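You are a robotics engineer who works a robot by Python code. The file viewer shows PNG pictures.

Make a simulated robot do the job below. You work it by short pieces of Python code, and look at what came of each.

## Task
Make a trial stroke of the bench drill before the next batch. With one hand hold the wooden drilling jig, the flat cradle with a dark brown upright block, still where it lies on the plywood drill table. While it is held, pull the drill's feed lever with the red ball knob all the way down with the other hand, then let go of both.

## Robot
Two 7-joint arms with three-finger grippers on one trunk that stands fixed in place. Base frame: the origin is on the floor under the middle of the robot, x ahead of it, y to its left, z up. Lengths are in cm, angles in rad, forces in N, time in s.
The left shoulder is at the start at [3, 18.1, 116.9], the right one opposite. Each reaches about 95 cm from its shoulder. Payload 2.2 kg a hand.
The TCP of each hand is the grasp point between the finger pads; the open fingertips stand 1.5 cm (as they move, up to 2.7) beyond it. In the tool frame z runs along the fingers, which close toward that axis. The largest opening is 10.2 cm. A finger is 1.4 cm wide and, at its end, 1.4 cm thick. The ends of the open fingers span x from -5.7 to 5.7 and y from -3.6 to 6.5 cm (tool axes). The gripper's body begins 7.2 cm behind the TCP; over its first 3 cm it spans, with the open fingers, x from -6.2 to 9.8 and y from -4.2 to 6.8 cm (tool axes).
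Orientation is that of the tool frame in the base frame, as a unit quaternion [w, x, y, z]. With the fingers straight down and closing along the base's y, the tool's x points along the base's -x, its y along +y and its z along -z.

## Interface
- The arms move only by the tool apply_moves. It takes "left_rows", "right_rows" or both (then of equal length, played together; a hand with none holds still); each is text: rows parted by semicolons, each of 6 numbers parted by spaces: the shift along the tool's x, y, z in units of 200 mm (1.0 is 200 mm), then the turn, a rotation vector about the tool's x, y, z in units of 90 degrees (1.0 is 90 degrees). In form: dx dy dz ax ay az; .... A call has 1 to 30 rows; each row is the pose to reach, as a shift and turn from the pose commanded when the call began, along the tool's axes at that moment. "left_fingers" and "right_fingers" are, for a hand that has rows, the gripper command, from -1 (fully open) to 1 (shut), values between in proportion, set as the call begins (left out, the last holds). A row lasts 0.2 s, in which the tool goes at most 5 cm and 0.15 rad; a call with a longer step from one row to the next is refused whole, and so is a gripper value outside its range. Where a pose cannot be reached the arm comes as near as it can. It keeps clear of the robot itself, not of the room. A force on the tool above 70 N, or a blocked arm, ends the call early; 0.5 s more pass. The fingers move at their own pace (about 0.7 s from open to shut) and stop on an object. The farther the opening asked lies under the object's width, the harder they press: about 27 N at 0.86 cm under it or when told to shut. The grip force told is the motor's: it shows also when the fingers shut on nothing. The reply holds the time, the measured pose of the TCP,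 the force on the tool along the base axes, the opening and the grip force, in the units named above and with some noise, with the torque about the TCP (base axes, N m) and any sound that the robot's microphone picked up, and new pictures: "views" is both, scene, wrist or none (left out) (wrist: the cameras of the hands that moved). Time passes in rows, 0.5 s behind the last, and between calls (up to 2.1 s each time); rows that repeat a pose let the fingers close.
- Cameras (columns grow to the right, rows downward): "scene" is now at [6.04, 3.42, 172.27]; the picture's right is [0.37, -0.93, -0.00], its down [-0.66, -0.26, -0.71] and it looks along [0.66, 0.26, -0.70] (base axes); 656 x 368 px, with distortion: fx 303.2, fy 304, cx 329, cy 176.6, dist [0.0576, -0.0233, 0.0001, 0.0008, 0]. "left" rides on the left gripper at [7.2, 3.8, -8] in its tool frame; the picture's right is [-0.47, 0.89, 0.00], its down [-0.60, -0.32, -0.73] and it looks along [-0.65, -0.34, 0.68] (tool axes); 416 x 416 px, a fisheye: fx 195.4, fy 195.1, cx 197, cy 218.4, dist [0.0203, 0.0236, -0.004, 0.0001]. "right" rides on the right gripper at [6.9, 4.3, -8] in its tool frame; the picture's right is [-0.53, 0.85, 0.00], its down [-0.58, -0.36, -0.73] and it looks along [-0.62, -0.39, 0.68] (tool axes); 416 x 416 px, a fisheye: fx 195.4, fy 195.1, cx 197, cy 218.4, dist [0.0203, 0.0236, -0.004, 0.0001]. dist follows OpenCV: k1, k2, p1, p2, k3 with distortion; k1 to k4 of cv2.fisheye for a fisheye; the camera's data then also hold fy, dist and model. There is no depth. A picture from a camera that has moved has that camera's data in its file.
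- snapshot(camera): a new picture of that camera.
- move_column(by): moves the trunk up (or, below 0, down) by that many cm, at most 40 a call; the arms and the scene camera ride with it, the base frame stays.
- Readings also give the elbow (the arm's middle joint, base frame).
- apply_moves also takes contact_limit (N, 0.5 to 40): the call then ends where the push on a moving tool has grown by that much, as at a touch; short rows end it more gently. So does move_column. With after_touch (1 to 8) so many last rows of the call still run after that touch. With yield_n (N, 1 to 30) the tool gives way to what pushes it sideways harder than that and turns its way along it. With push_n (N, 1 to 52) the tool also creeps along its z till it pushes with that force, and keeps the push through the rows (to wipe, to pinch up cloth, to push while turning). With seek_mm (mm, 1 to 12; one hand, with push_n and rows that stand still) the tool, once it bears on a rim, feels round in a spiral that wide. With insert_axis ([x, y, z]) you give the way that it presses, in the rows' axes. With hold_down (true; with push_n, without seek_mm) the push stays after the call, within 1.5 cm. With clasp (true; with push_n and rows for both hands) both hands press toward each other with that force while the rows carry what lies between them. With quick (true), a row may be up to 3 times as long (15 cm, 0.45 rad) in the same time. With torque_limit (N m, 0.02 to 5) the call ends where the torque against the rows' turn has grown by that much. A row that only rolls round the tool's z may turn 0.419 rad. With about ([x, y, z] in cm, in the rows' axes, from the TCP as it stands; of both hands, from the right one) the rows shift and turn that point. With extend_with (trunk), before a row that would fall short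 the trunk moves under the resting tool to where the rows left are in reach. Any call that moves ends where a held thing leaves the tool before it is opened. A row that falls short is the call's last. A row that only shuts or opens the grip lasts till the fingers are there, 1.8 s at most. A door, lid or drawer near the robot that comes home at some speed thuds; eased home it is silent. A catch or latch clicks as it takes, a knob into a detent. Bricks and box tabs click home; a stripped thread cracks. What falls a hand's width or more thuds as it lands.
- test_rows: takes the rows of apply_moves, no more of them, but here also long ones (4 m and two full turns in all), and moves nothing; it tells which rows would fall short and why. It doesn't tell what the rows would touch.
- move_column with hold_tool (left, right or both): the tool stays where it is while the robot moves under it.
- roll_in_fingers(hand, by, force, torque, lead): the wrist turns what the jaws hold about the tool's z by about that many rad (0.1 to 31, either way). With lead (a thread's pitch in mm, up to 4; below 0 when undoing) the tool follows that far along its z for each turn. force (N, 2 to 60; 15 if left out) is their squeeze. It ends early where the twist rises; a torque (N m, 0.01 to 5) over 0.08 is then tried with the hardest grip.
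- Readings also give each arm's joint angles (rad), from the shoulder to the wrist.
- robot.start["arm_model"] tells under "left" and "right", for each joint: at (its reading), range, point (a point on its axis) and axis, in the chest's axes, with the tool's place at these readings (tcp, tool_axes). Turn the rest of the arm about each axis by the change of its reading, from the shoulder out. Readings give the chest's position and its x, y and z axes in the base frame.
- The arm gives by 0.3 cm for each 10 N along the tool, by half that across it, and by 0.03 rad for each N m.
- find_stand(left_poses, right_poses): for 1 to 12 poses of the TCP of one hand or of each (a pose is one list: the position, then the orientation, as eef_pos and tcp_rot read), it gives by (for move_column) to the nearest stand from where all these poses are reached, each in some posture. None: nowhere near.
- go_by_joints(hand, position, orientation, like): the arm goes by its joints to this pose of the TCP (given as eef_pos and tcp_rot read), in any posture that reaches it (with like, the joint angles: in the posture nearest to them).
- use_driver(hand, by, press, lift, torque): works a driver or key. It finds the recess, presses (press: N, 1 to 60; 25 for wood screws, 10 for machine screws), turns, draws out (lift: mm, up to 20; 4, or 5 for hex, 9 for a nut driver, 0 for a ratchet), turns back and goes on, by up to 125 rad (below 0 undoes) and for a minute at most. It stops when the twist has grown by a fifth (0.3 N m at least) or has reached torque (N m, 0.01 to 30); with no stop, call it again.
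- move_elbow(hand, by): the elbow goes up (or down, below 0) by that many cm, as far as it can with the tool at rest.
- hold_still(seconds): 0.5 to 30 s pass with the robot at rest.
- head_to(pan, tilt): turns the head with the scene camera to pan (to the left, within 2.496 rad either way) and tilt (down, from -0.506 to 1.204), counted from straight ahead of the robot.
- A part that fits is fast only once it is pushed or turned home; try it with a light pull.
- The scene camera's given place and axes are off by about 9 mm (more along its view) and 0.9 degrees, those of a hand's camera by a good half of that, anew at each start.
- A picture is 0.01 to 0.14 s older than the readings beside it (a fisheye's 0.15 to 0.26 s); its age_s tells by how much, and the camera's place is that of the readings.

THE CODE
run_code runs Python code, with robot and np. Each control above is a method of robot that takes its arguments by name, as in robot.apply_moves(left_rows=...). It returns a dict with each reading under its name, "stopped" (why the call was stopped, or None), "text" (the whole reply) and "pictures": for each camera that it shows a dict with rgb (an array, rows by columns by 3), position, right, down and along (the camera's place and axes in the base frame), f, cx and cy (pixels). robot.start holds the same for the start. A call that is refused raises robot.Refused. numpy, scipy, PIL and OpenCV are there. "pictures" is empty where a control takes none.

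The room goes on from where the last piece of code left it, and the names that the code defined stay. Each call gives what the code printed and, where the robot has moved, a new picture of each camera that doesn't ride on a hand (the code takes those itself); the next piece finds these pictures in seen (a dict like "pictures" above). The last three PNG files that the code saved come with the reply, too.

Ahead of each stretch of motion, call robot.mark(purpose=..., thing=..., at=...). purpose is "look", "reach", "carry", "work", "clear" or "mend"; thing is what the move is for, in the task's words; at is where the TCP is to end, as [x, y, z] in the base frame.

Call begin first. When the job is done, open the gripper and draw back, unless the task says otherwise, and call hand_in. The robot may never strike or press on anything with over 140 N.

Request:
begin()

```text
The code runs in /workdir/runs/start0.
t: 0.0
left_eef_pos: [57.31, 37.64, 130.07]
left_tcp_rot: [-0.001, 0.0, 1.0, 0.0]
left_wrist_force: [-0.2, 0.1, 0.4]
left_moment: [-0.04, 0.01, -0.02]
left_grip_width: 10.0
left_finger_force: 0.0
left_joint angles: [0.108, 0.517, -0.084, 0.977, -0.349, 1.681, -0.155]
left_elbow: [23.59, 30.74, 146.07]
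right_eef_pos: [58.19, -21.91, 133.25]
right_tcp_rot: [-0.001, -0.001, 1.0, 0.0]
right_wrist_force: [-0.7, -0.2, -0.4]
right_moment: [-0.01, -0.04, 0.0]
right_grip_width: 9.93
right_finger_force: 0.0
right_joint angles: [-0.178, 0.482, 0.065, 0.906, -0.349, 1.742, 0.126]
right_elbow: [24.31, -24.93, 147.0]
trunk travel left (down, up): [-25.3, 28.7]
chest position: [0.38, 0.05, 116.79]
chest axes: [[1.0, -0.0002, -0.0034], [0.0002, 1.0, -0.0005], [0.0034, 0.0005, 1.0]]
head pan, tilt: [0.377, 0.778]
at 0 s; pictures: scene
```

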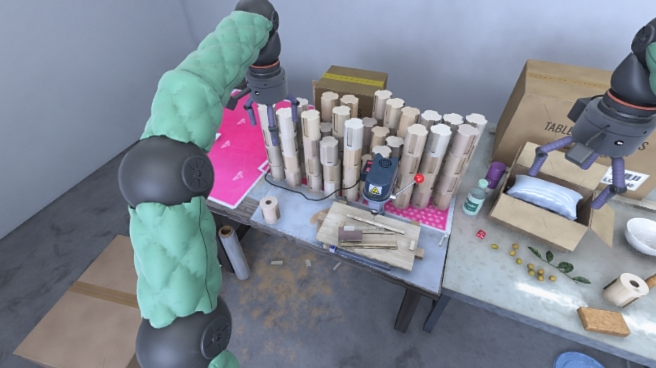

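```python
import numpy as np, cv2
from PIL import Image
print(robot.start.keys())
print(robot.start['arm_model'])
P0={}
for c in ['scene','left','right']:
    r=robot.snapshot(camera=c)
    p=r['pictures'][c]; P0[c]=p
    print(c,{k:v for k,v in p.items() if k!='rgb'})
def up(p,name,box=None,s=3):
    im=Image.fromarray(p['rgb'])
    if box: im=im.crop(box)
    im.resize((im.width*s,im.height*s),Image.BICUBIC).save(name)
up(P0['scene'],'a.png',(290,130,470,290),6)
up(P0['left'],'b.png',None,2)
up(P0['right'],'c.png',None,2)
```

```text
dict_keys(['stopped', 'text', 't', 'left_eef_pos', 'left_tcp_rot', 'left_wrist_force', 'left_moment', 'left_grip_width', 'left_finger_force', 'left_joint angles', 'left_elbow', 'right_eef_pos', 'right_tcp_rot', 'right_wrist_force', 'right_moment', 'right_grip_width', 'right_finger_force', 'right_joint angles', 'right_elbow', 'trunk travel left (down, up)', 'chest position', 'chest axes', 'head pan, tilt', 'pictures', 'arm_model'])
{'left': {'at': [0.10734, 0.51749, -0.08343, 0.97826, -0.34976, 1.68075, -0.15533], 'range': [[-2.25147, 2.25147], [-1.46608, 2.05949], [-0.45379, 1.65806], [0.03491, 2.56563], [-2.86234, 2.86234], [-2.00713, 2.00713], [-3.00197, 3.00197]], 'point': [[2.65, 12.33, -15.59], [2.6, 18.07, 0.15], [11.75, 24.57, 15.13], [22.96, 30.98, 29.21], [33.2, 33.9, 34.04], [56.27, 37.51, 36.75], [56.31, 37.51, 29.75]], 'axis': [[-0.0032, 0.3424, 0.9396], [-0.106, 0.9341, -0.3408], [-0.106, 0.9341, -0.3408], [-0.106, 0.9341, -0.3408], [-0.9814, -0.1535, -0.1156], [-0.1545, 0.988, -0.0004], [-0.0059, -0.0005, 1.0]], 'slides': [False, False, False, False, False, False, False], 'tcp': [56.4, 37.52, 13.9], 'tool_axes': [[-1.0, 0.0001, -0.0059], [0.0001, 1.0, 0.0005], [0.0059, 0.0005, -1.0]]}, 'right': {'at': [-0.1789, 0.48206, 0.06423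, 0.90565, -0.34889, 1.74114, 0.12497], 'range': [[-2.25147, 2.25147], [-1.46608, 2.05949], [-0.45379, 1.65806], [0.03491, 2.56563], [-2.86234, 2.86234], [-2.00713, 2.00713], [-3.00197, 3.00197]], 'point': [[2.65, -12.43, -15.6], [2.6, -18.18, 0.13], [11.08, -22.43, 16.27], [23.8, -25.08, 30.28], [34.14, -25.06, 35.74], [57.09, -22.12, 39.86], [57.13, -22.11, 32.86]], 'axis': [[0.0032, 0.3434, -0.9392], [-0.1791, 0.9242, 0.3373], [-0.1791, 0.9242, 0.3373], [-0.1791, 0.9242, 0.3373], [0.9765, 0.1252, 0.1755], [-0.1273, 0.9919, 0.0007], [0.0058, 0.0015, -1.0]], 'slides': [False, False, False, False, False, False, False], 'tcp': [57.22, -22.09, 17.01], 'tool_axes': [[-1.0, -0.0026, -0.0058], [-0.0026, 1.0, 0.0015], [0.0058, 0.0015, -1.0]]}}
scene {'position': array([  6.04,   3.42, 172.27]), 'right': array([ 3.674e-01, -9.301e-01, -8.000e-04]), 'down': array([-0.6551, -0.2582, -0.71  ]), 'along': array([ 0.6602,  0.2614, -0.7042]), 'f': 303.2, 'cx': 329.0, 'cy': 176.6, 'fy': 304.0, 'dist': array([ 0.0576, -0.0233,  0.0001,  0.0008,  0.    ]), 'model': 'radial', 'age_s': 0.045}
left {'position': array([ 50.02,  41.48, 137.97]), 'right': array([ 0.4649,  0.8854, -0.0016]), 'down': array([ 0.6057, -0.3168,  0.7298]), 'along': array([ 0.6457, -0.3402, -0.6836]), 'f': 195.4, 'cx': 197.0, 'cy': 218.4, 'fy': 195.1, 'dist': array([ 0.0203,  0.0236, -0.004 ,  0.0001]), 'model': 'fisheye', 'age_s': 0.22}
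right {'position': array([ 51.3 , -17.48, 141.29]), 'right': array([ 0.5322,  0.8466, -0.    ]), 'down': array([ 0.5787, -0.3638,  0.7299]), 'along': array([ 0.6179, -0.3885, -0.6835]), 'f': 195.4, 'cx': 197.0, 'cy': 218.4, 'fy': 195.1, 'dist': array([ 0.0203,  0.0236, -0.004 ,  0.0001]), 'model': 'fisheye', 'age_s': 0.226}
at 0 s; pictures: a.png, b.png, c.png
```

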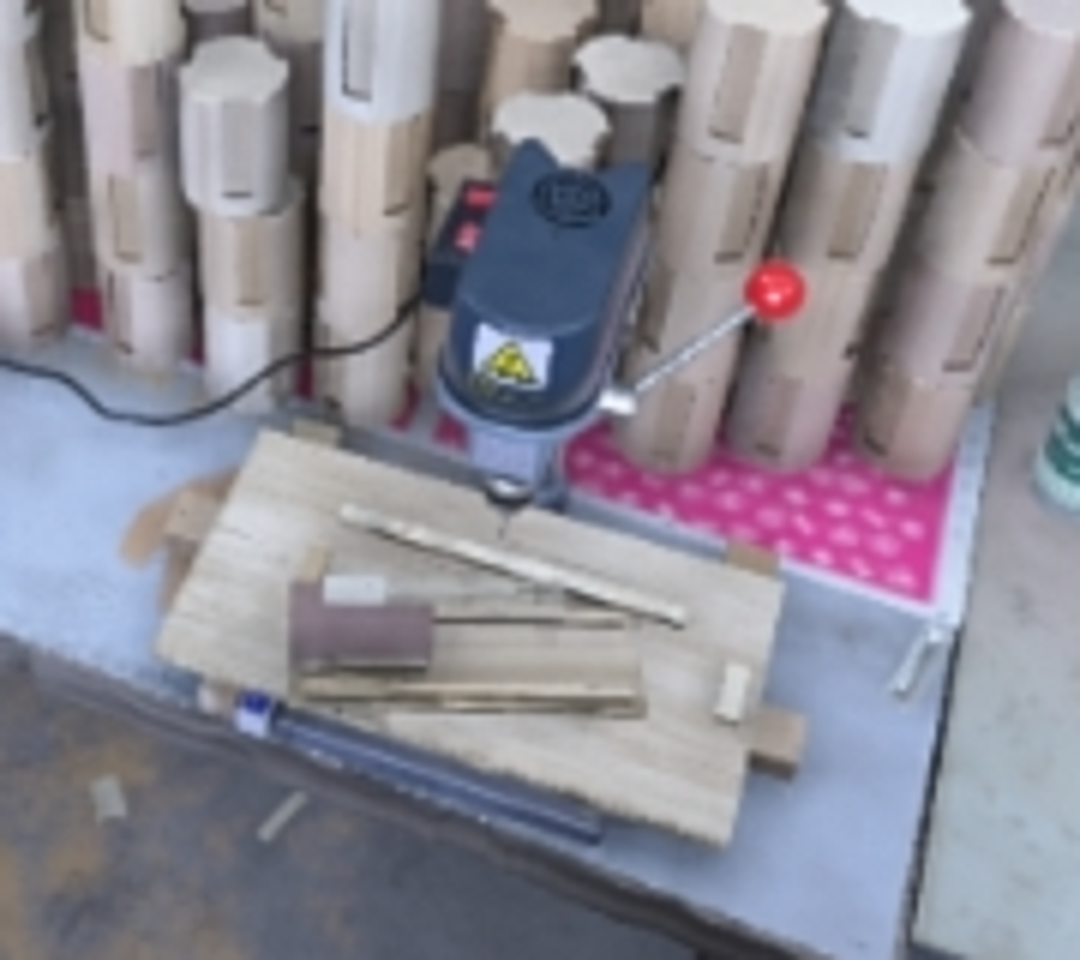

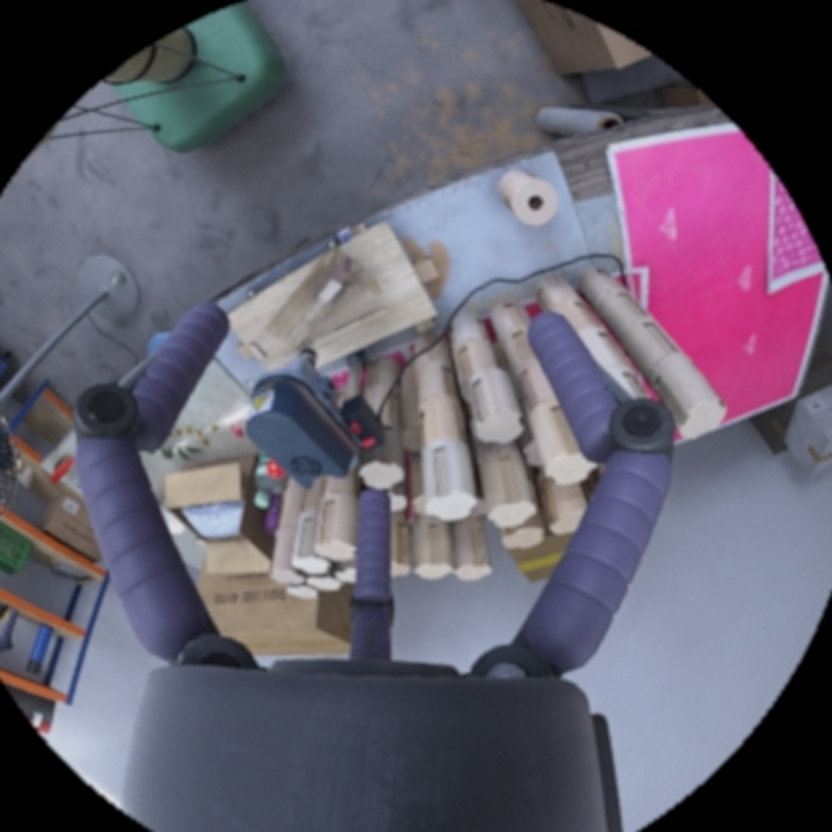

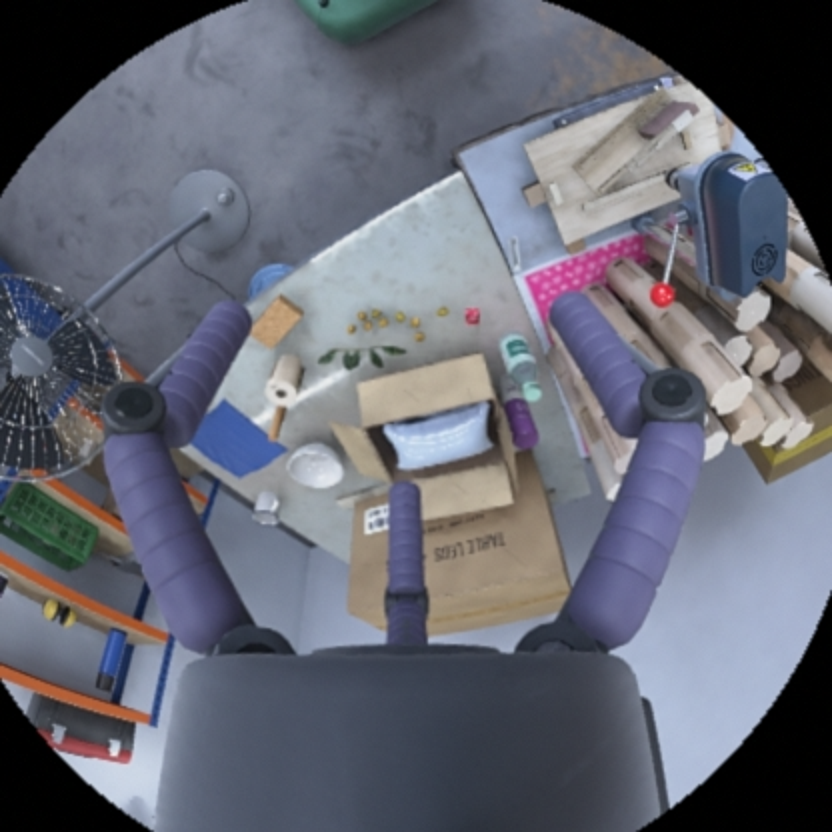

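```python
from scipy.spatial.transform import Rotation as Ro
def snap(c,n=6):
    ps=[robot.snapshot(camera=c)['pictures'][c] for _ in range(n)]
    p=dict(ps[-1]); p['rgb']=np.mean([q['rgb'].astype(float) for q in ps],0).round().astype(np.uint8)
    for k in ['position','right','down','along']: p[k]=np.mean([q[k] for q in ps],0)
    return p
def KK(p): return np.array([[p['f'],0,p['cx']],[0,p['fy'],p['cy']],[0,0,1.]])
def RR(p): return np.array([p['right'],p['down'],p['along']]).T
def ray(p,u,v):
    pt=np.array([[[u,v]]],float)
    if p['model']=='fisheye':
        xd=(u-p['cx'])/p['f']; yd=(v-p['cy'])/p['fy']; td=np.hypot(xd,yd); k=p['dist']; t=td
        for _ in range(20): t=td/(1+k[0]*t**2+k[1]*t**4+k[2]*t**6+k[3]*t**8)
        d=np.array([np.sin(t)*xd/td,np.sin(t)*yd/td,np.cos(t)])
    else:
        x=cv2.undistortPoints(pt,KK(p),p['dist'])[0,0]; d=np.array([x[0],x[1],1])
    d=RR(p)@d; return d/np.linalg.norm(d)
def proj(p,X):
    X=np.atleast_2d(np.array(X,float)); c=(X-p['position'])@RR(p)
    if p['model']=='fisheye':
        r=np.hypot(c[:,0],c[:,1]); t=np.arctan2(r,c[:,2]); k=p['dist']; td=t*(1+k[0]*t**2+k[1]*t**4+k[2]*t**6+k[3]*t**8)
        return np.c_[p['cx']+p['f']*td*c[:,0]/r,p['cy']+p['fy']*td*c[:,1]/r]
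    return cv2.projectPoints(c,np.zeros(3),np.zeros(3),KK(p),p['dist'])[0][:,0]
def tri(obs):
    A=np.zeros((3,3));b=np.zeros(3)
    for p,u,v in obs:
        d=ray(p,u,v);M=np.eye(3)-np.outer(d,d);A+=M;b+=M@p['position']
    X=np.linalg.solve(A,b)
    res=[round(float(np.linalg.norm(np.cross(X-p['position'],ray(p,u,v)))),2) for p,u,v in obs]
    return X.round(2),res
def onz(p,u,v,z):
    d=ray(p,u,v);return (p['position']+d*(z-p['position'][2])/d[2]).round(2)
def zoom(p,name,box,s=8,grid=10,pts=None):
    x0,y0,x1,y1=box
    im=cv2.resize(p['rgb'][y0:y1,x0:x1],None,fx=s,fy=s,interpolation=cv2.INTER_CUBIC)
    for x in range((x0//grid+1)*grid,x1,grid):
        X=int((x-x0+.5)*s); cv2.line(im,(X,0),(X,8),(255,255,0),1); cv2.putText(im,str(x),(X-12,20),0,.4,(255,255,0),1)
    for y in range((y0//grid+1)*grid,y1,grid):
        Y=int((y-y0+.5)*s); cv2.line(im,(0,Y),(8,Y),(255,255,0),1); cv2.putText(im,str(y),(10,Y+4),0,.4,(255,255,0),1)
    if pts is not None:
        for u,v in proj(p,pts): cv2.circle(im,(int((u-x0+.5)*s),int((v-y0+.5)*s)),3,(0,255,0),1)
    Image.fromarray(im).save(name)
S0=snap('scene');L0=snap('left');R0=snap('right')
zoom(S0,'a.png',(310,145,440,280),8)
zoom(L0,'b.png',(100,100,230,250),7)
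zoom(R0,'c.png',(255,25,405,165),7)
```

```text
at 0 s; pictures: a.png, b.png, c.png
```

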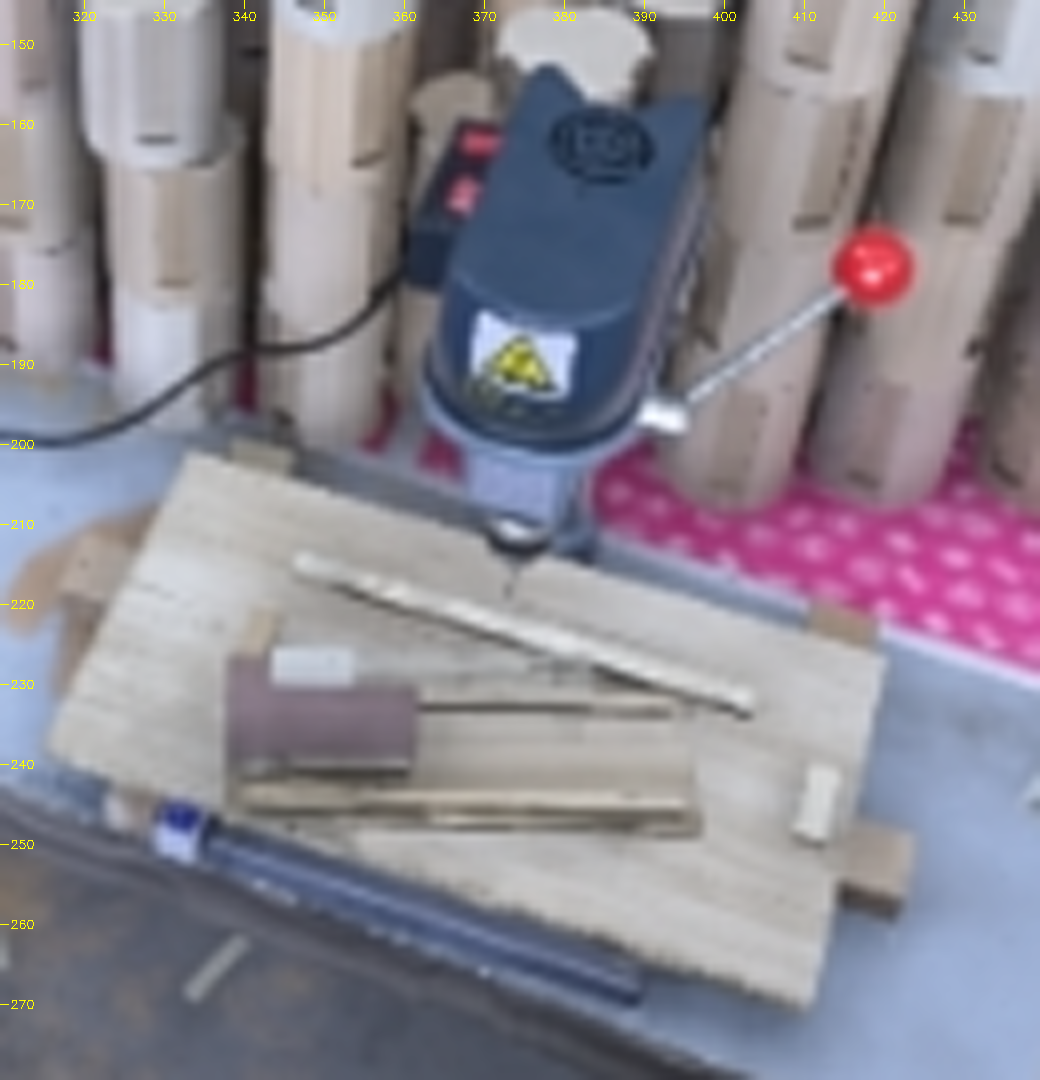

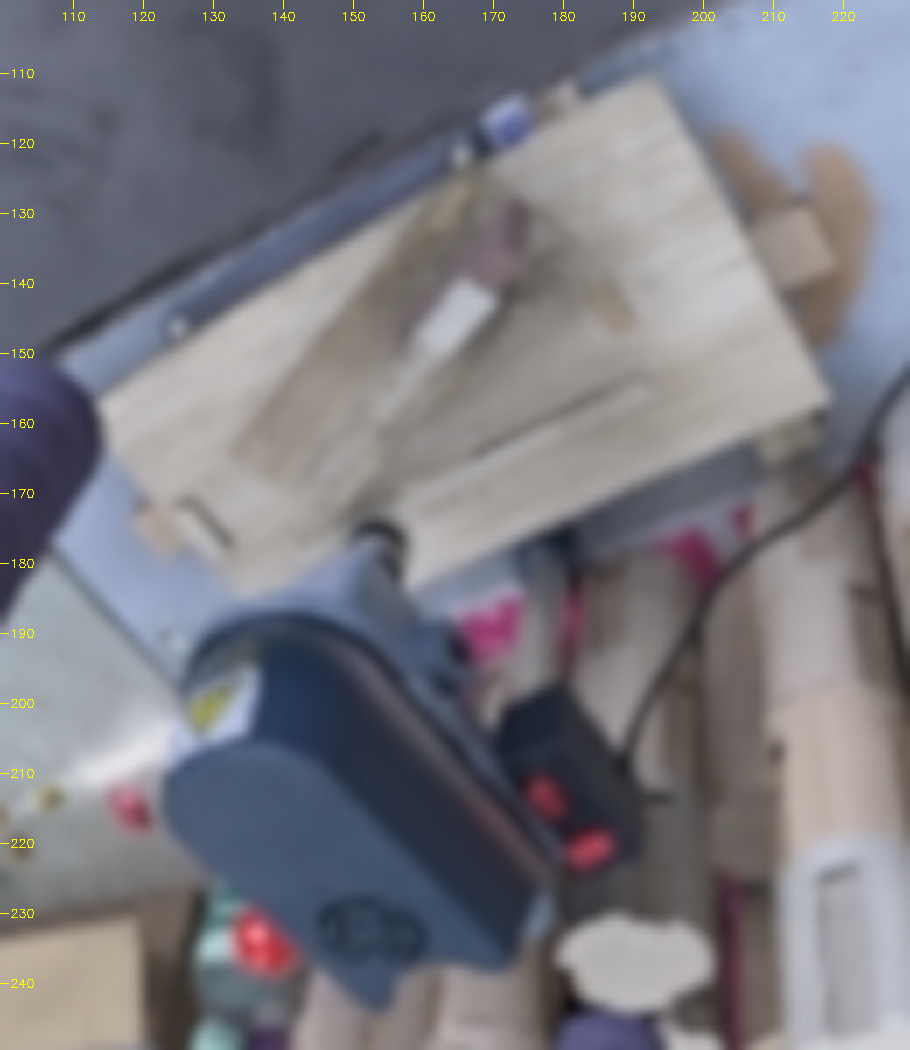

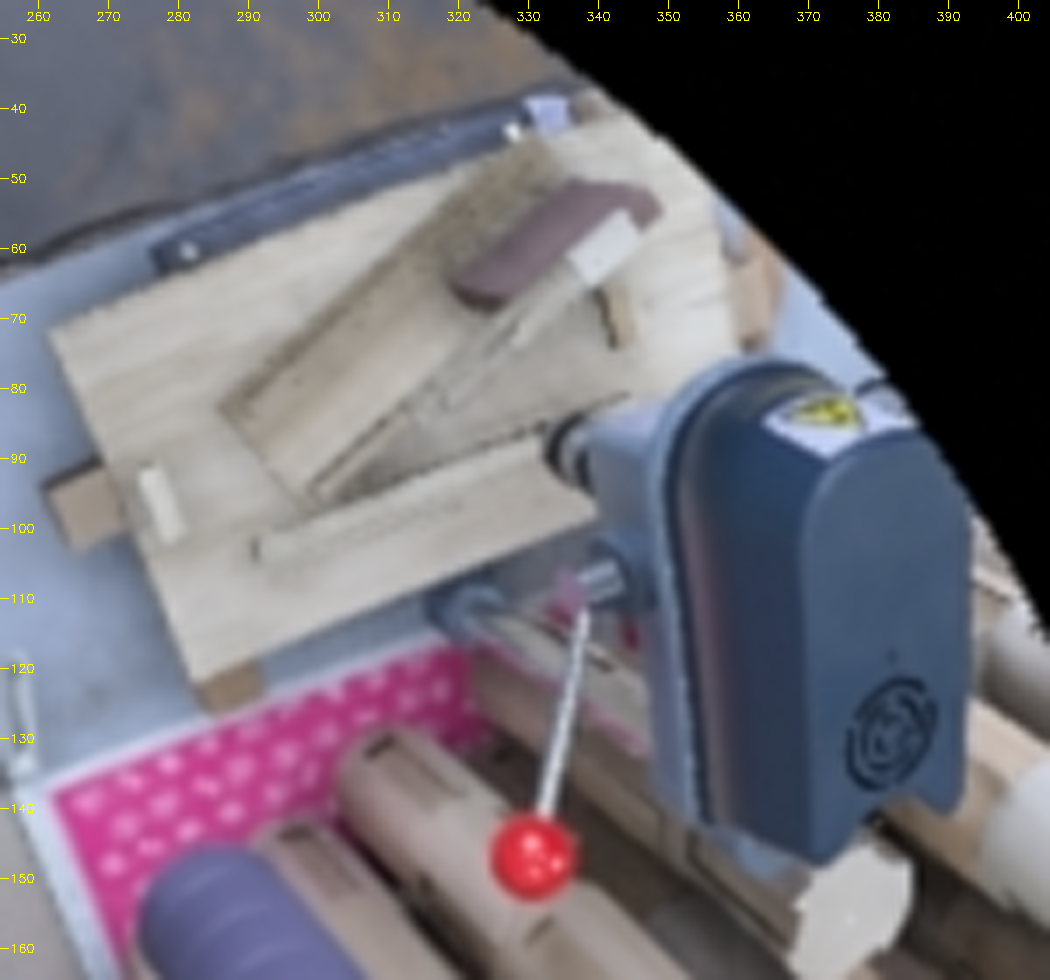

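```python
F={
'knob':[(S0,418.7,177.8),(L0,137.3,234.2),(R0,330.7,147)],
'hub':[(S0,394,196.5),(R0,338.3,108.6)],
'ply_FR(far right)':[(S0,420.3,226.7),(L0,135,185),(R0,282.5,122)],
'ply_NR':[(S0,411,270),(R0,261.5,72)],
'ply_FL':[(S0,333,201),(L0,218,157)],
'ply_NL':[(S0,315.5,238),(L0,193,110.3)],
'vent':[(S0,384.7,162.6),(L0,152.5,233),(R0,381.8,129.4)],
'warn':[(S0,374.3,190.5),(L0,129.5,200.5),(R0,372.3,83.3)],
'white':[(S0,348.5,227.7),(L0,164.7,144.7),(R0,341,60)],
'smallblk':[(S0,411.6,244.5),(L0,128,175.5),(R0,277.5,96.7)],
'blue':[(S0,332,247.5),(L0,172,117),(R0,332.5,40.5)],
'ear_r':[(S0,397,157),(L0,154,243.5),(R0,371.5,148)],
'ear_l':[(S0,378,152.7),(L0,171.5,238),(R0,391,140.5)],
'jigNR':[(S0,396.7,247),(L0,132,164),(R0,286,82.5)],
'jigNL':[(S0,338,245),(L0,167,123.5),(R0,331,44)],
'chuck':[(S0,374,212),(L0,153.5,176),(R0,335,89)],
'fenceL':[(S0,346.3,214.8),(L0,192,155)],
'fenceR':[(S0,403.5,232),(R0,291.7,103)],
}
for k,o in F.items(): print(k,*tri(o))
```

```text
knob [ 83.7    2.14 100.33] [0.17, 0.31, 0.16]
hub [76.3   8.11 96.69] [0.15, 0.15]
ply_FR(far right) [81.76 -3.09 77.05] [0.97, 2.74, 1.81]
ply_NR [64.88 -3.18 75.96] [0.44, 0.44]
ply_FL [83.47 32.24 76.15] [0.08, 0.08]
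ply_NL [64.75 32.21 75.05] [0.04, 0.04]
vent [ 79.21  13.31 107.16] [0.19, 0.38, 0.21]
warn [ 69.03  13.52 104.52] [0.1, 0.29, 0.28]
white [68.57 20.69 82.94] [0.23, 0.3, 0.52]
smallblk [74.24 -1.6  76.67] [0.23, 0.37, 0.46]
blue [63.91 25.12 74.35] [0.22, 0.31, 0.52]
ear_r [ 83.54  10.38 106.83] [0.27, 0.42, 0.15]
ear_l [ 83.36  16.54 107.08] [0.14, 0.42, 0.33]
jigNR [71.1   3.08 76.52] [0.18, 0.43, 0.32]
jigNL [64.56 23.03 76.21] [0.18, 0.25, 0.43]
chuck [74.49 13.42 87.86] [0.06, 0.55, 0.52]
fenceL [78.26 24.58 76.74] [0.09, 0.09]
fenceR [78.33  2.16 77.22] [0.28, 0.28]
at 0 s; pictures: none, as the robot has not moved
```

```python
zoom(S0,'a.png',(340,80,510,230),6)
zoom(R0,'b.png',(265,110,416,260),7)
zoom(L0,'c.png',(120,200,270,320),7)
```

```text
at 0 s; pictures: a.png, b.png, c.png
```

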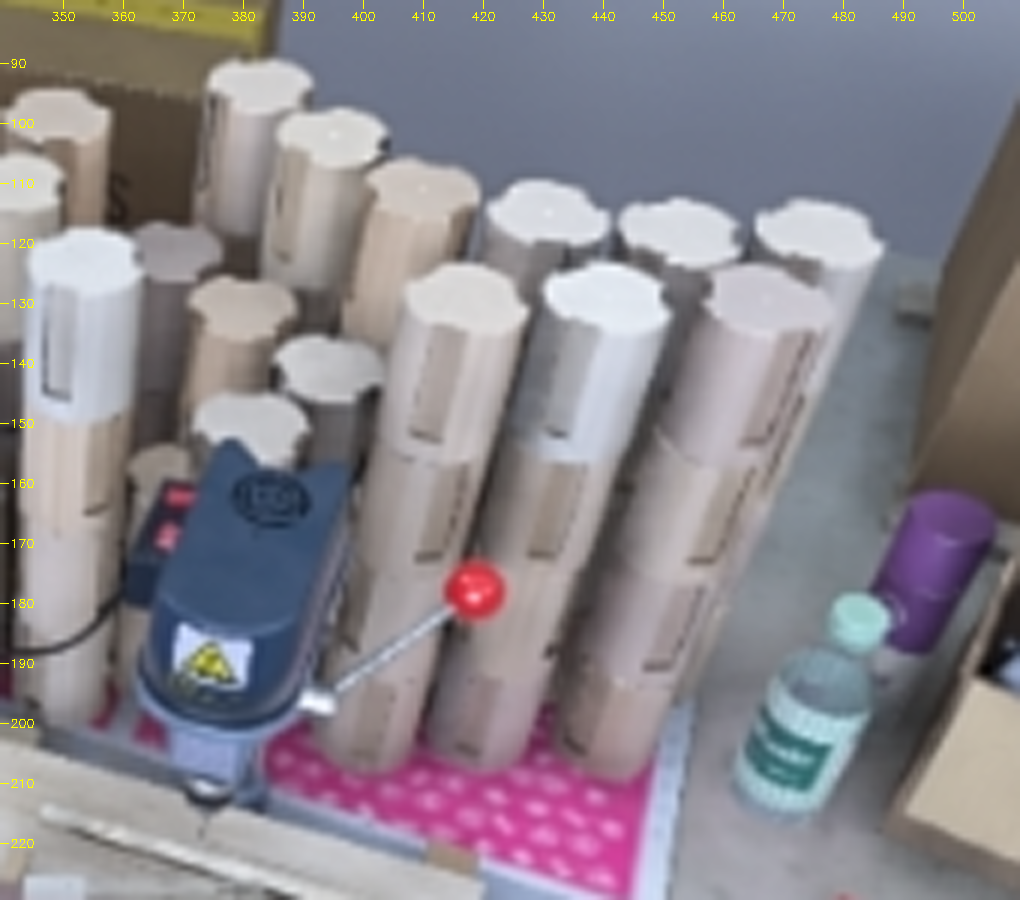

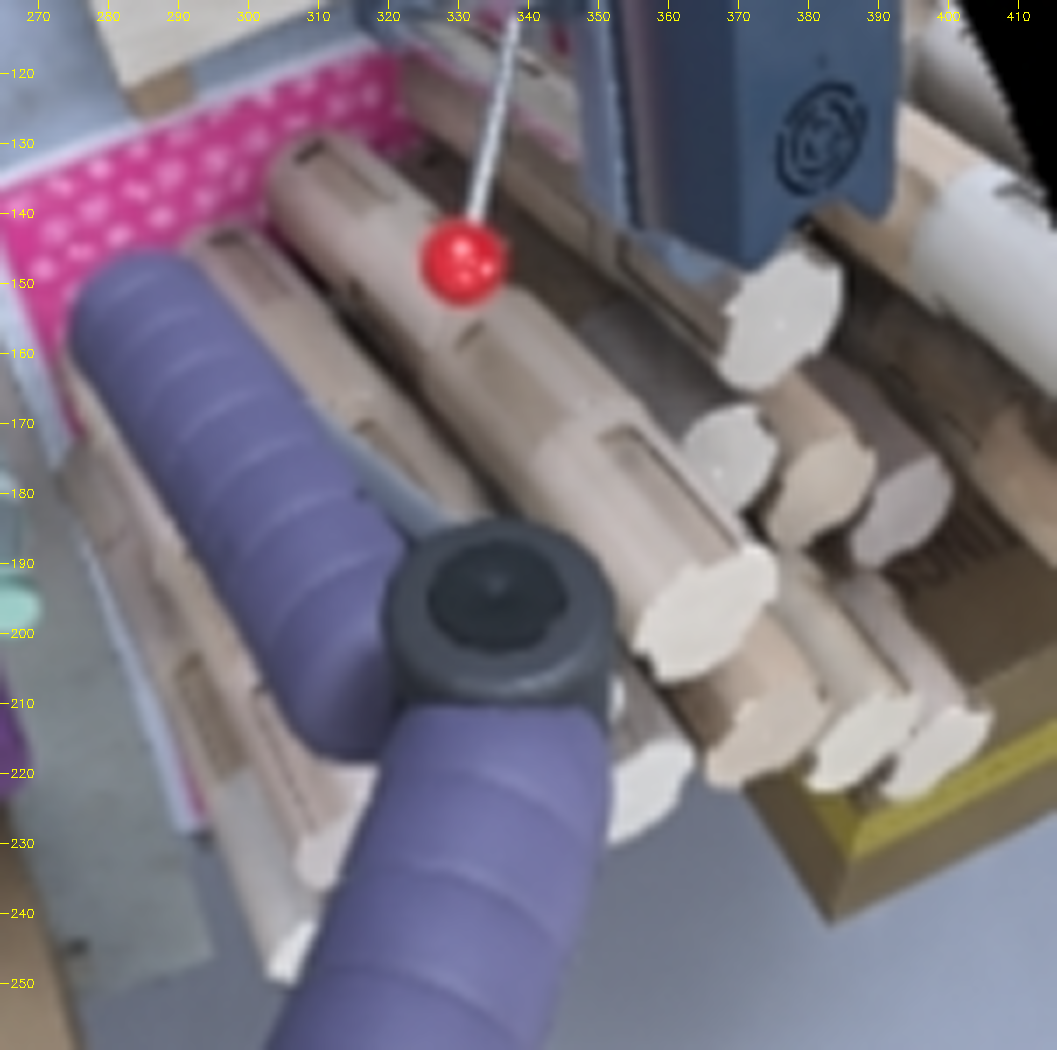

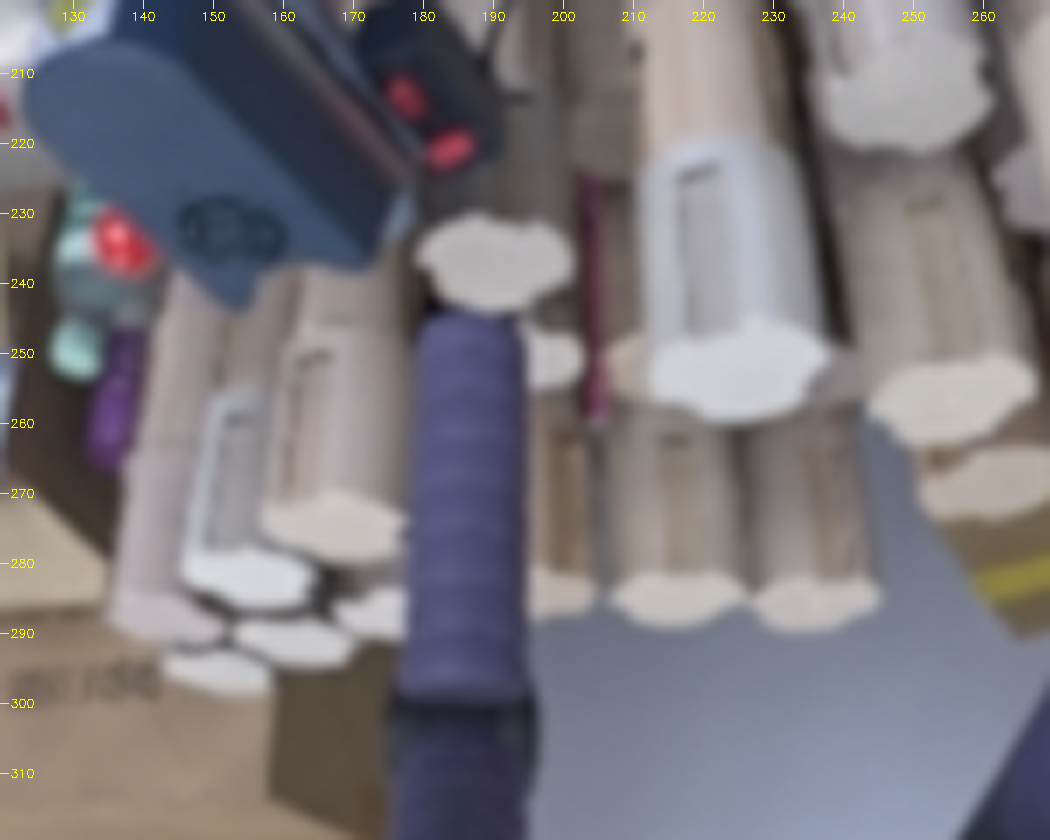

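```python
F2={'st1':[(S0,417,129.3),(L0,167.5,275),(R0,365.5,197)],
'st2':[(S0,440.7,129.3),(L0,155,282.3)],
'st3':[(S0,467.3,129.5),(L0,143,287.7)],
'st0':[(S0,381,151),(L0,190.3,237),(R0,376,155.5)],
'stL':[(S0,353.5,123),(L0,225,252.7)],
'bottle':[(S0,482.7,181.5),(L0,130.3,251),(R0,266.5,197.5)]}
for k,o in F2.items(): print(k,*tri(o))
def q2R(q): return Ro.from_quat([q[1],q[2],q[3],q[0]]).as_matrix()
def R2q(R):
    q=Ro.from_matrix(R).as_quat(); return [float(q[3]),float(q[0]),float(q[1]),float(q[2])]
def unit(v): v=np.array(v,float); return v/np.linalg.norm(v)
def mkR(z,y):
    z=unit(z); y=np.array(y,float); y=unit(y-z*(y@z)); return np.c_[np.cross(y,z),y,z]
def ortho(p,z,xr,yr,s=25):
    xs=np.arange(xr[1],xr[0],-1/s); ys=np.arange(yr[1],yr[0],-1/s)
    Y,X=np.meshgrid(ys,xs); uv=proj(p,np.c_[X.ravel(),Y.ravel(),np.full(X.size,z)]).astype(np.float32)
    im=cv2.remap(p['rgb'],uv[:,0].reshape(X.shape),uv[:,1].reshape(X.shape),cv2.INTER_CUBIC)
    for x in range(xr[0],xr[1],2): cv2.putText(im,'-%d'%x,(0,int((xr[1]-x)*s)+4),0,.4,(255,0,0),1)
    for y in range(yr[0],yr[1],2): cv2.putText(im,'|%d'%y,(int((yr[1]-y)*s)-1,12),0,.4,(255,0,0),1)
    return im
for n,p in zip('abc',[S0,L0,R0]): Image.fromarray(ortho(p,76.3,(60,86),(-6,35))).save(n+'.png')
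```

```text
st1 [ 95.95   6.8  110.19] [0.37, 0.41, 0.05]
st2 [ 98.79  -0.58 110.22] [0.34, 0.34]
st3 [101.86  -8.86 110.  ] [0.51, 0.51]
st0 [ 92.33  17.05 100.75] [0.12, 0.42, 0.4]
stL [ 91.45  28.05 110.43] [0.3, 0.3]
bottle [100.75 -19.91  90.56] [0.41, 0.52, 0.34]
at 0 s; pictures: a.png, b.png, c.png
```

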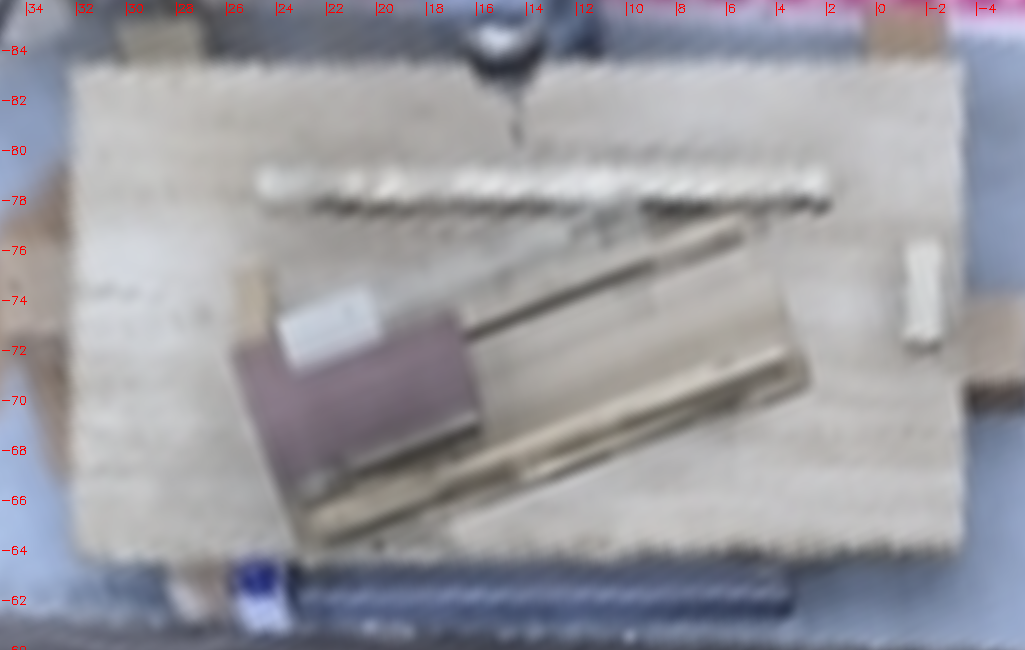

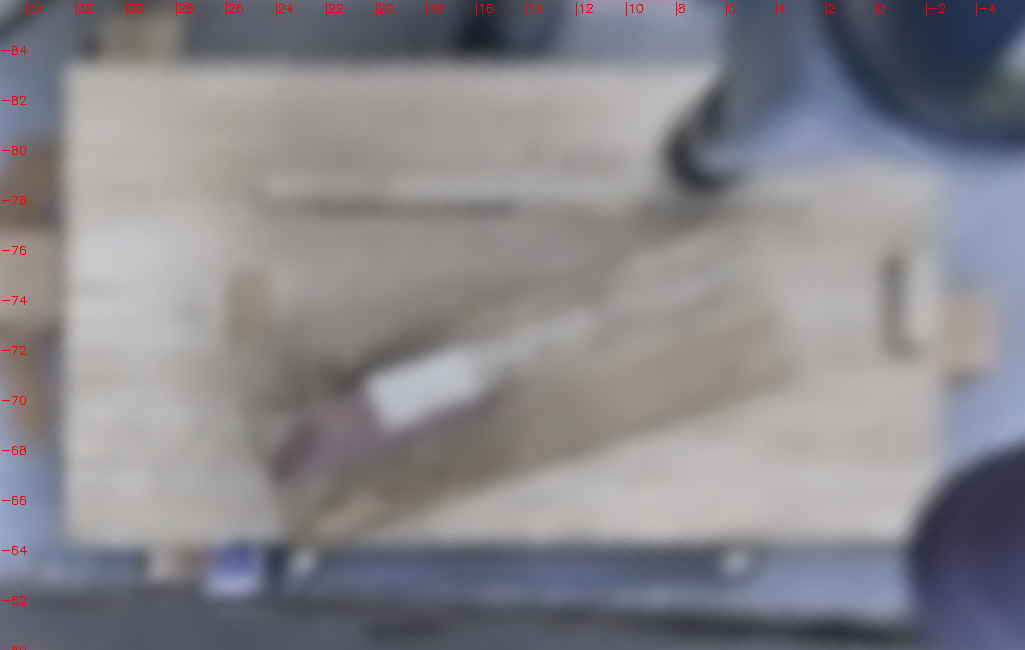

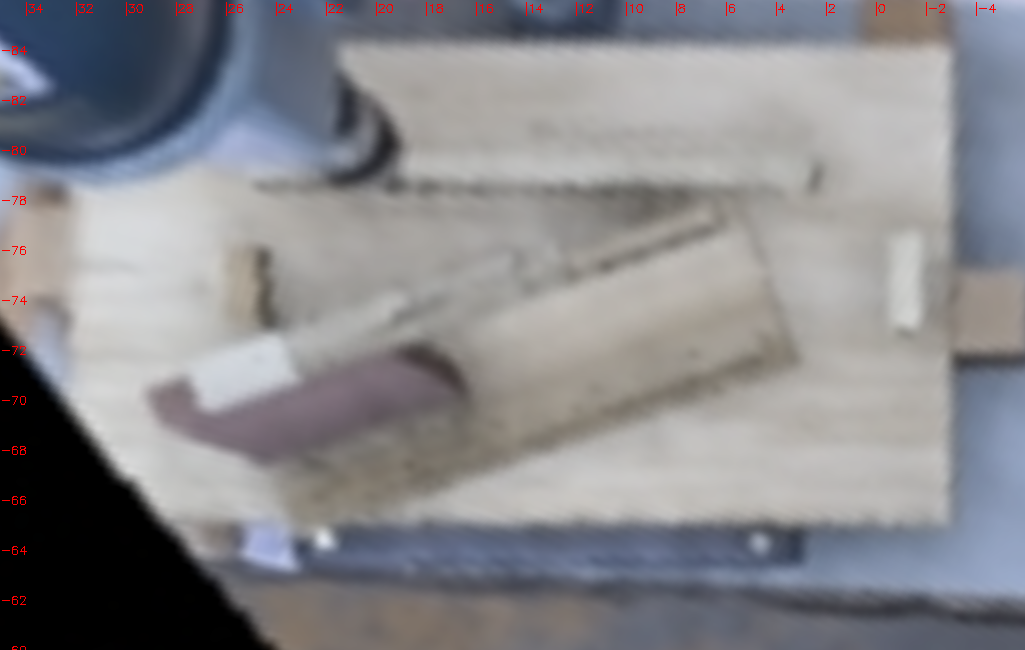

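```python
last=robot.start
def pose(r,h): return np.array(r[h+'_eef_pos'],float),q2R(r[h+'_tcp_rot'])
def rows(P0_,R0_,poses):
    out=[]
    for P,R in poses:
        d=R0_.T@(np.array(P)-P0_)/20; a=Ro.from_matrix(R0_.T@R).as_rotvec()/(np.pi/2)
        out.append(' '.join('%.5f'%v for v in [*d,*a]))
    return '; '.join(out)
def ease(n):
    t=np.arange(1,n+1)/n; return 0.35*t+0.65*(3*t**2-2*t**3)
def line(Pa,Ra,Pb,Rb,n,via=None):
    rv=Ro.from_matrix(Ra.T@Rb).as_rotvec(); Pa=np.array(Pa);Pb=np.array(Pb)
    V=(Pa+Pb)/2 if via is None else np.array(via)
    return [((1-s)**2*Pa+2*s*(1-s)*V+s*s*Pb,Ra@Ro.from_rotvec(rv*s).as_matrix()) for s in ease(n)]
def show(r):
    print('stopped:',r['stopped']); print(r['text'])
def leftR(yaw,tilt):
    a=np.radians(yaw); n=np.array([np.cos(a),np.sin(a),0]); u=np.array([np.sin(a),-np.cos(a),0]); t=np.radians(tilt)
    z=np.array([0,0,-1.])*np.cos(t)+u*np.sin(t)
    # finger B (tool angle -30deg) along -n
    R=np.c_[-n,np.cross(z,-n),z]
    return R@Ro.from_euler('z',30,degrees=True).as_matrix()
RL=leftR(19,25); print(RL.round(2), RL@[np.cos(-np.pi/6),np.sin(-np.pi/6),0])
PLpre=np.array([68.3,21,81.5])-10*RL[:,2]
knob=np.array([83.7,2.14,100.33]); hub=np.array([76.3,8.11,96.69])
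def rightR(z,d,az=30):
    z=unit(z); e=unit(d-z*(d@z)); return np.c_[e,np.cross(z,e),z]@Ro.from_euler('z',-az,degrees=True).as_matrix()
zt=unit([0.6,0.7,-0.39])
RRt=rightR(zt,hub-knob); PRpre=knob-9*zt
for dth in range(-60,181,20):
    d=Ro.from_rotvec([0,-np.radians(dth),0]).apply(unit(hub-knob)); dl=RRt.T@d
    print(dth,'polar',np.degrees(np.arccos(dl[2])).round(),'az',np.degrees(np.arctan2(dl[1],dl[0])).round())
Pl,Rl=pose(last,'left');Pr,Rr=pose(last,'right')
lr=rows(Pl,Rl,line(Pl,Rl,PLpre,RL,14,via=PLpre-18*RL[:,2])); rr=rows(Pr,Rr,line(Pr,Rr,PRpre,RRt,14,via=PRpre-14*zt))
print(PLpre,PRpre)
print(robot.test_rows(left_rows=lr,right_rows=rr)['text'])
arc=[(PRpre,RRt),(knob,RRt)]
for dth in range(20,181,20):
    Q=Ro.from_rotvec([0,-np.radians(dth),0]); arc.append((hub+Q.apply(knob-hub),RRt@Ro.from_euler('z',-0.7*dth,degrees=True).as_matrix()))
print(robot.test_rows(right_rows=rows(Pr,Rr,arc))['text'])
print(robot.test_rows(left_rows=rows(Pl,Rl,[(PLpre,RL),(PLpre+11*RL[:,2],RL)]))['text'])
```

```text
[[-0.97  0.22  0.14]
 [ 0.15  0.9  -0.4 ]
 [-0.21 -0.37 -0.91]] [-9.45518576e-01 -3.25568154e-01 -3.98604068e-18]
-60 polar 100.0 az 75.0
-40 polar 98.0 az 59.0
-20 polar 92.0 az 44.0
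0 polar 83.0 az 30.0
20 polar 72.0 az 18.0
40 polar 60.0 az 7.0
60 polar 46.0 az -4.0
80 polar 32.0 az -17.0
100 polar 18.0 az -37.0
120 polar 8.0 az -101.0
140 polar 17.0 az -172.0
160 polar 31.0 az 167.0
180 polar 45.0 az 154.0
[66.92408952 24.99593417 90.56307787] [ 78.30566109  -4.1533954  103.83632029]
every row is in reach
right hand would fall short: row 10, 11 (row 10: joint 3, 7 at its end (1 is at the shoulder); short by 2.9 cm and 0.262 rad; another posture of the arm reaches the last pose; with extend_with the robot looks for a place from which the rows are in reach)
every row is in reach
at 0 s; pictures: scene
```

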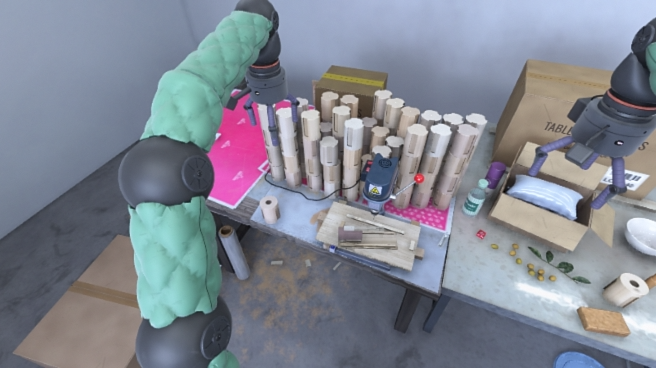

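```python
robot.mark(purpose='reach',thing='wooden drilling jig (left hand) and red ball knob of the feed lever (right hand)',at=[float(v) for v in PLpre])
last=robot.apply_moves(left_rows=lr,right_rows=rr,left_fingers=-0.45,right_fingers=-0.35)
show(last)
S1=snap('scene');L1=snap('left');R1=snap('right')
up(L1,'a.png',None,2);up(R1,'b.png',None,2)
```

```text
stopped: None
t: 4.3
left_eef_pos: [66.95, 24.91, 90.7]
left_tcp_rot: [0.089, 0.096, 0.972, -0.197]
left_wrist_force: [-0.1, -0.9, 0.6]
left_moment: [0.03, -0.02, 0.0]
left_grip_width: 7.19
left_finger_force: 0.1
left_joint angles: [0.269, 0.841, 0.244, 1.103, 0.131, 0.84, -0.571]
left_elbow: [34.03, 32.21, 130.65]
right_eef_pos: [78.16, -4.21, 103.85]
right_tcp_rot: [0.393, -0.069, 0.83, 0.39]
right_wrist_force: [0.1, 0.2, -0.7]
right_moment: [0.0, 0.01, -0.04]
right_grip_width: 6.7
right_finger_force: 0.0
right_joint angles: [0.054, 0.67, 0.717, 0.81, 1.307, 0.618, -1.37]
right_elbow: [33.76, -24.8, 129.59]
left joints allow a turn about the tool's z of: [2.443, -3.491]
right joints allow a turn about the tool's z of: [4.538, -1.92]
trunk travel left (down, up): [-25.3, 28.7]
chest position: [0.57, 0.12, 116.76]
chest axes: [[1.0, 0.0, -0.0041], [0.0, 1.0, -0.0005], [0.0041, 0.0005, 1.0]]
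head pan, tilt: [0.377, 0.778]
at 4 s; pictures: scene, a.png, b.png
```

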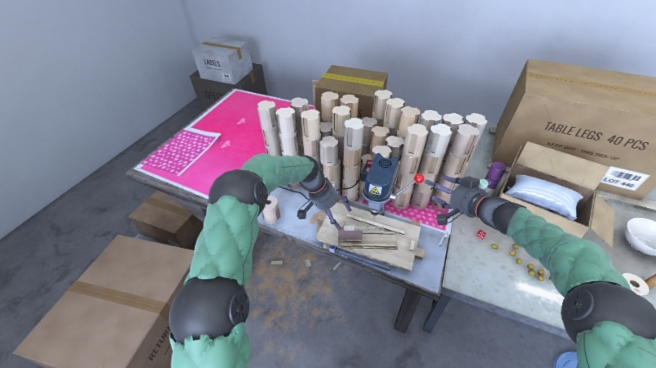

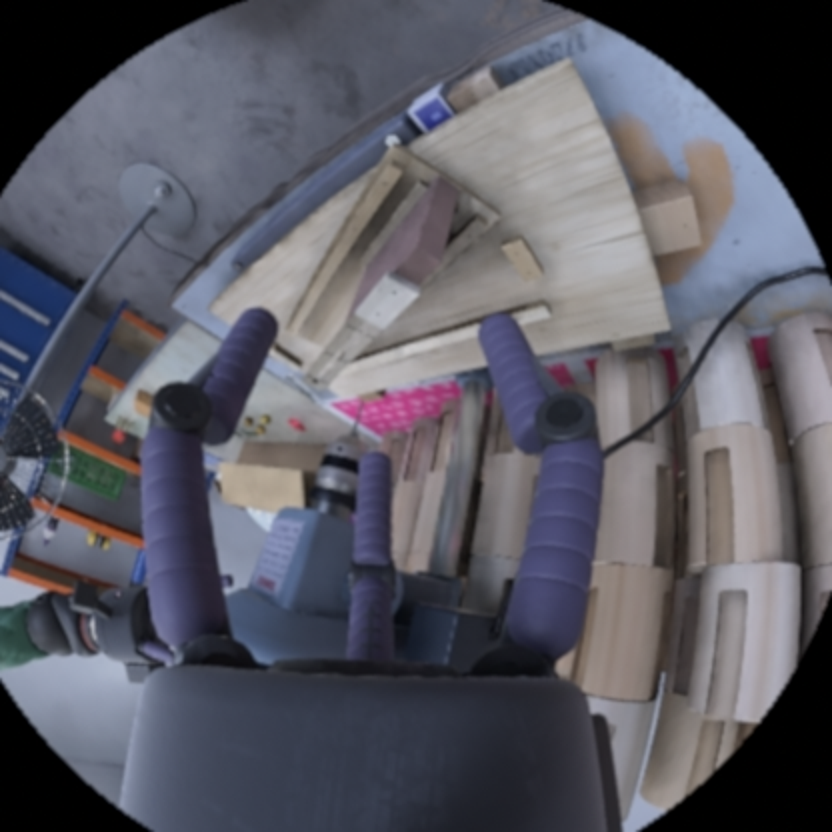

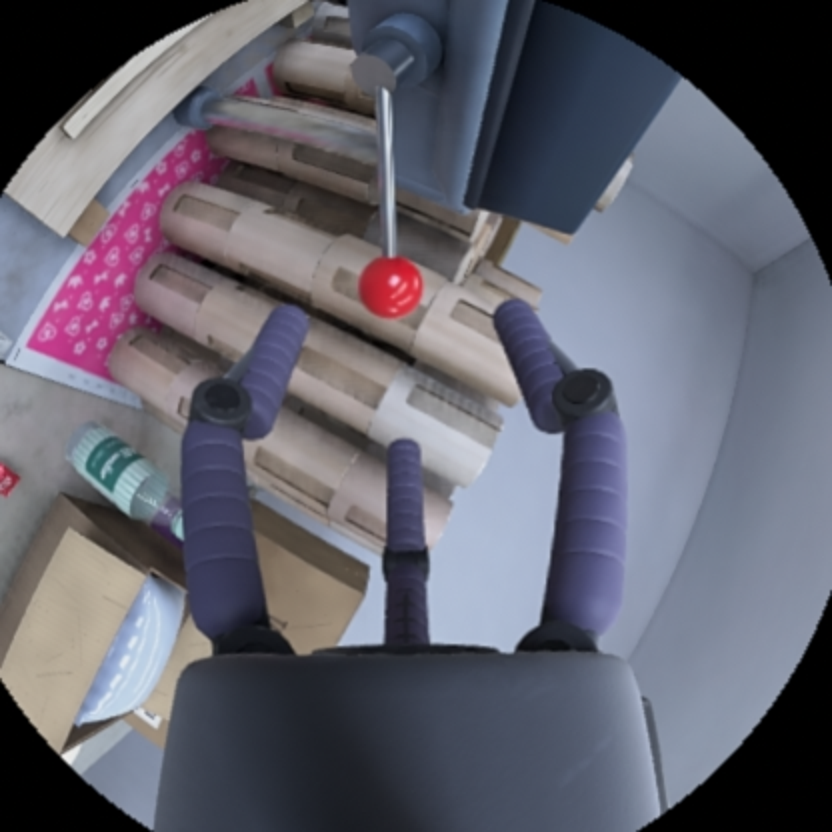

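```python
r1=last
zoom(L1,'a.png',(125,60,285,225),6)
zoom(R1,'b.png',(140,0,260,170),6,pts=[knob,hub])
zoom(S1,'c.png',(290,160,470,280),6)
```

```text
at 4 s; pictures: a.png, b.png, c.png
```

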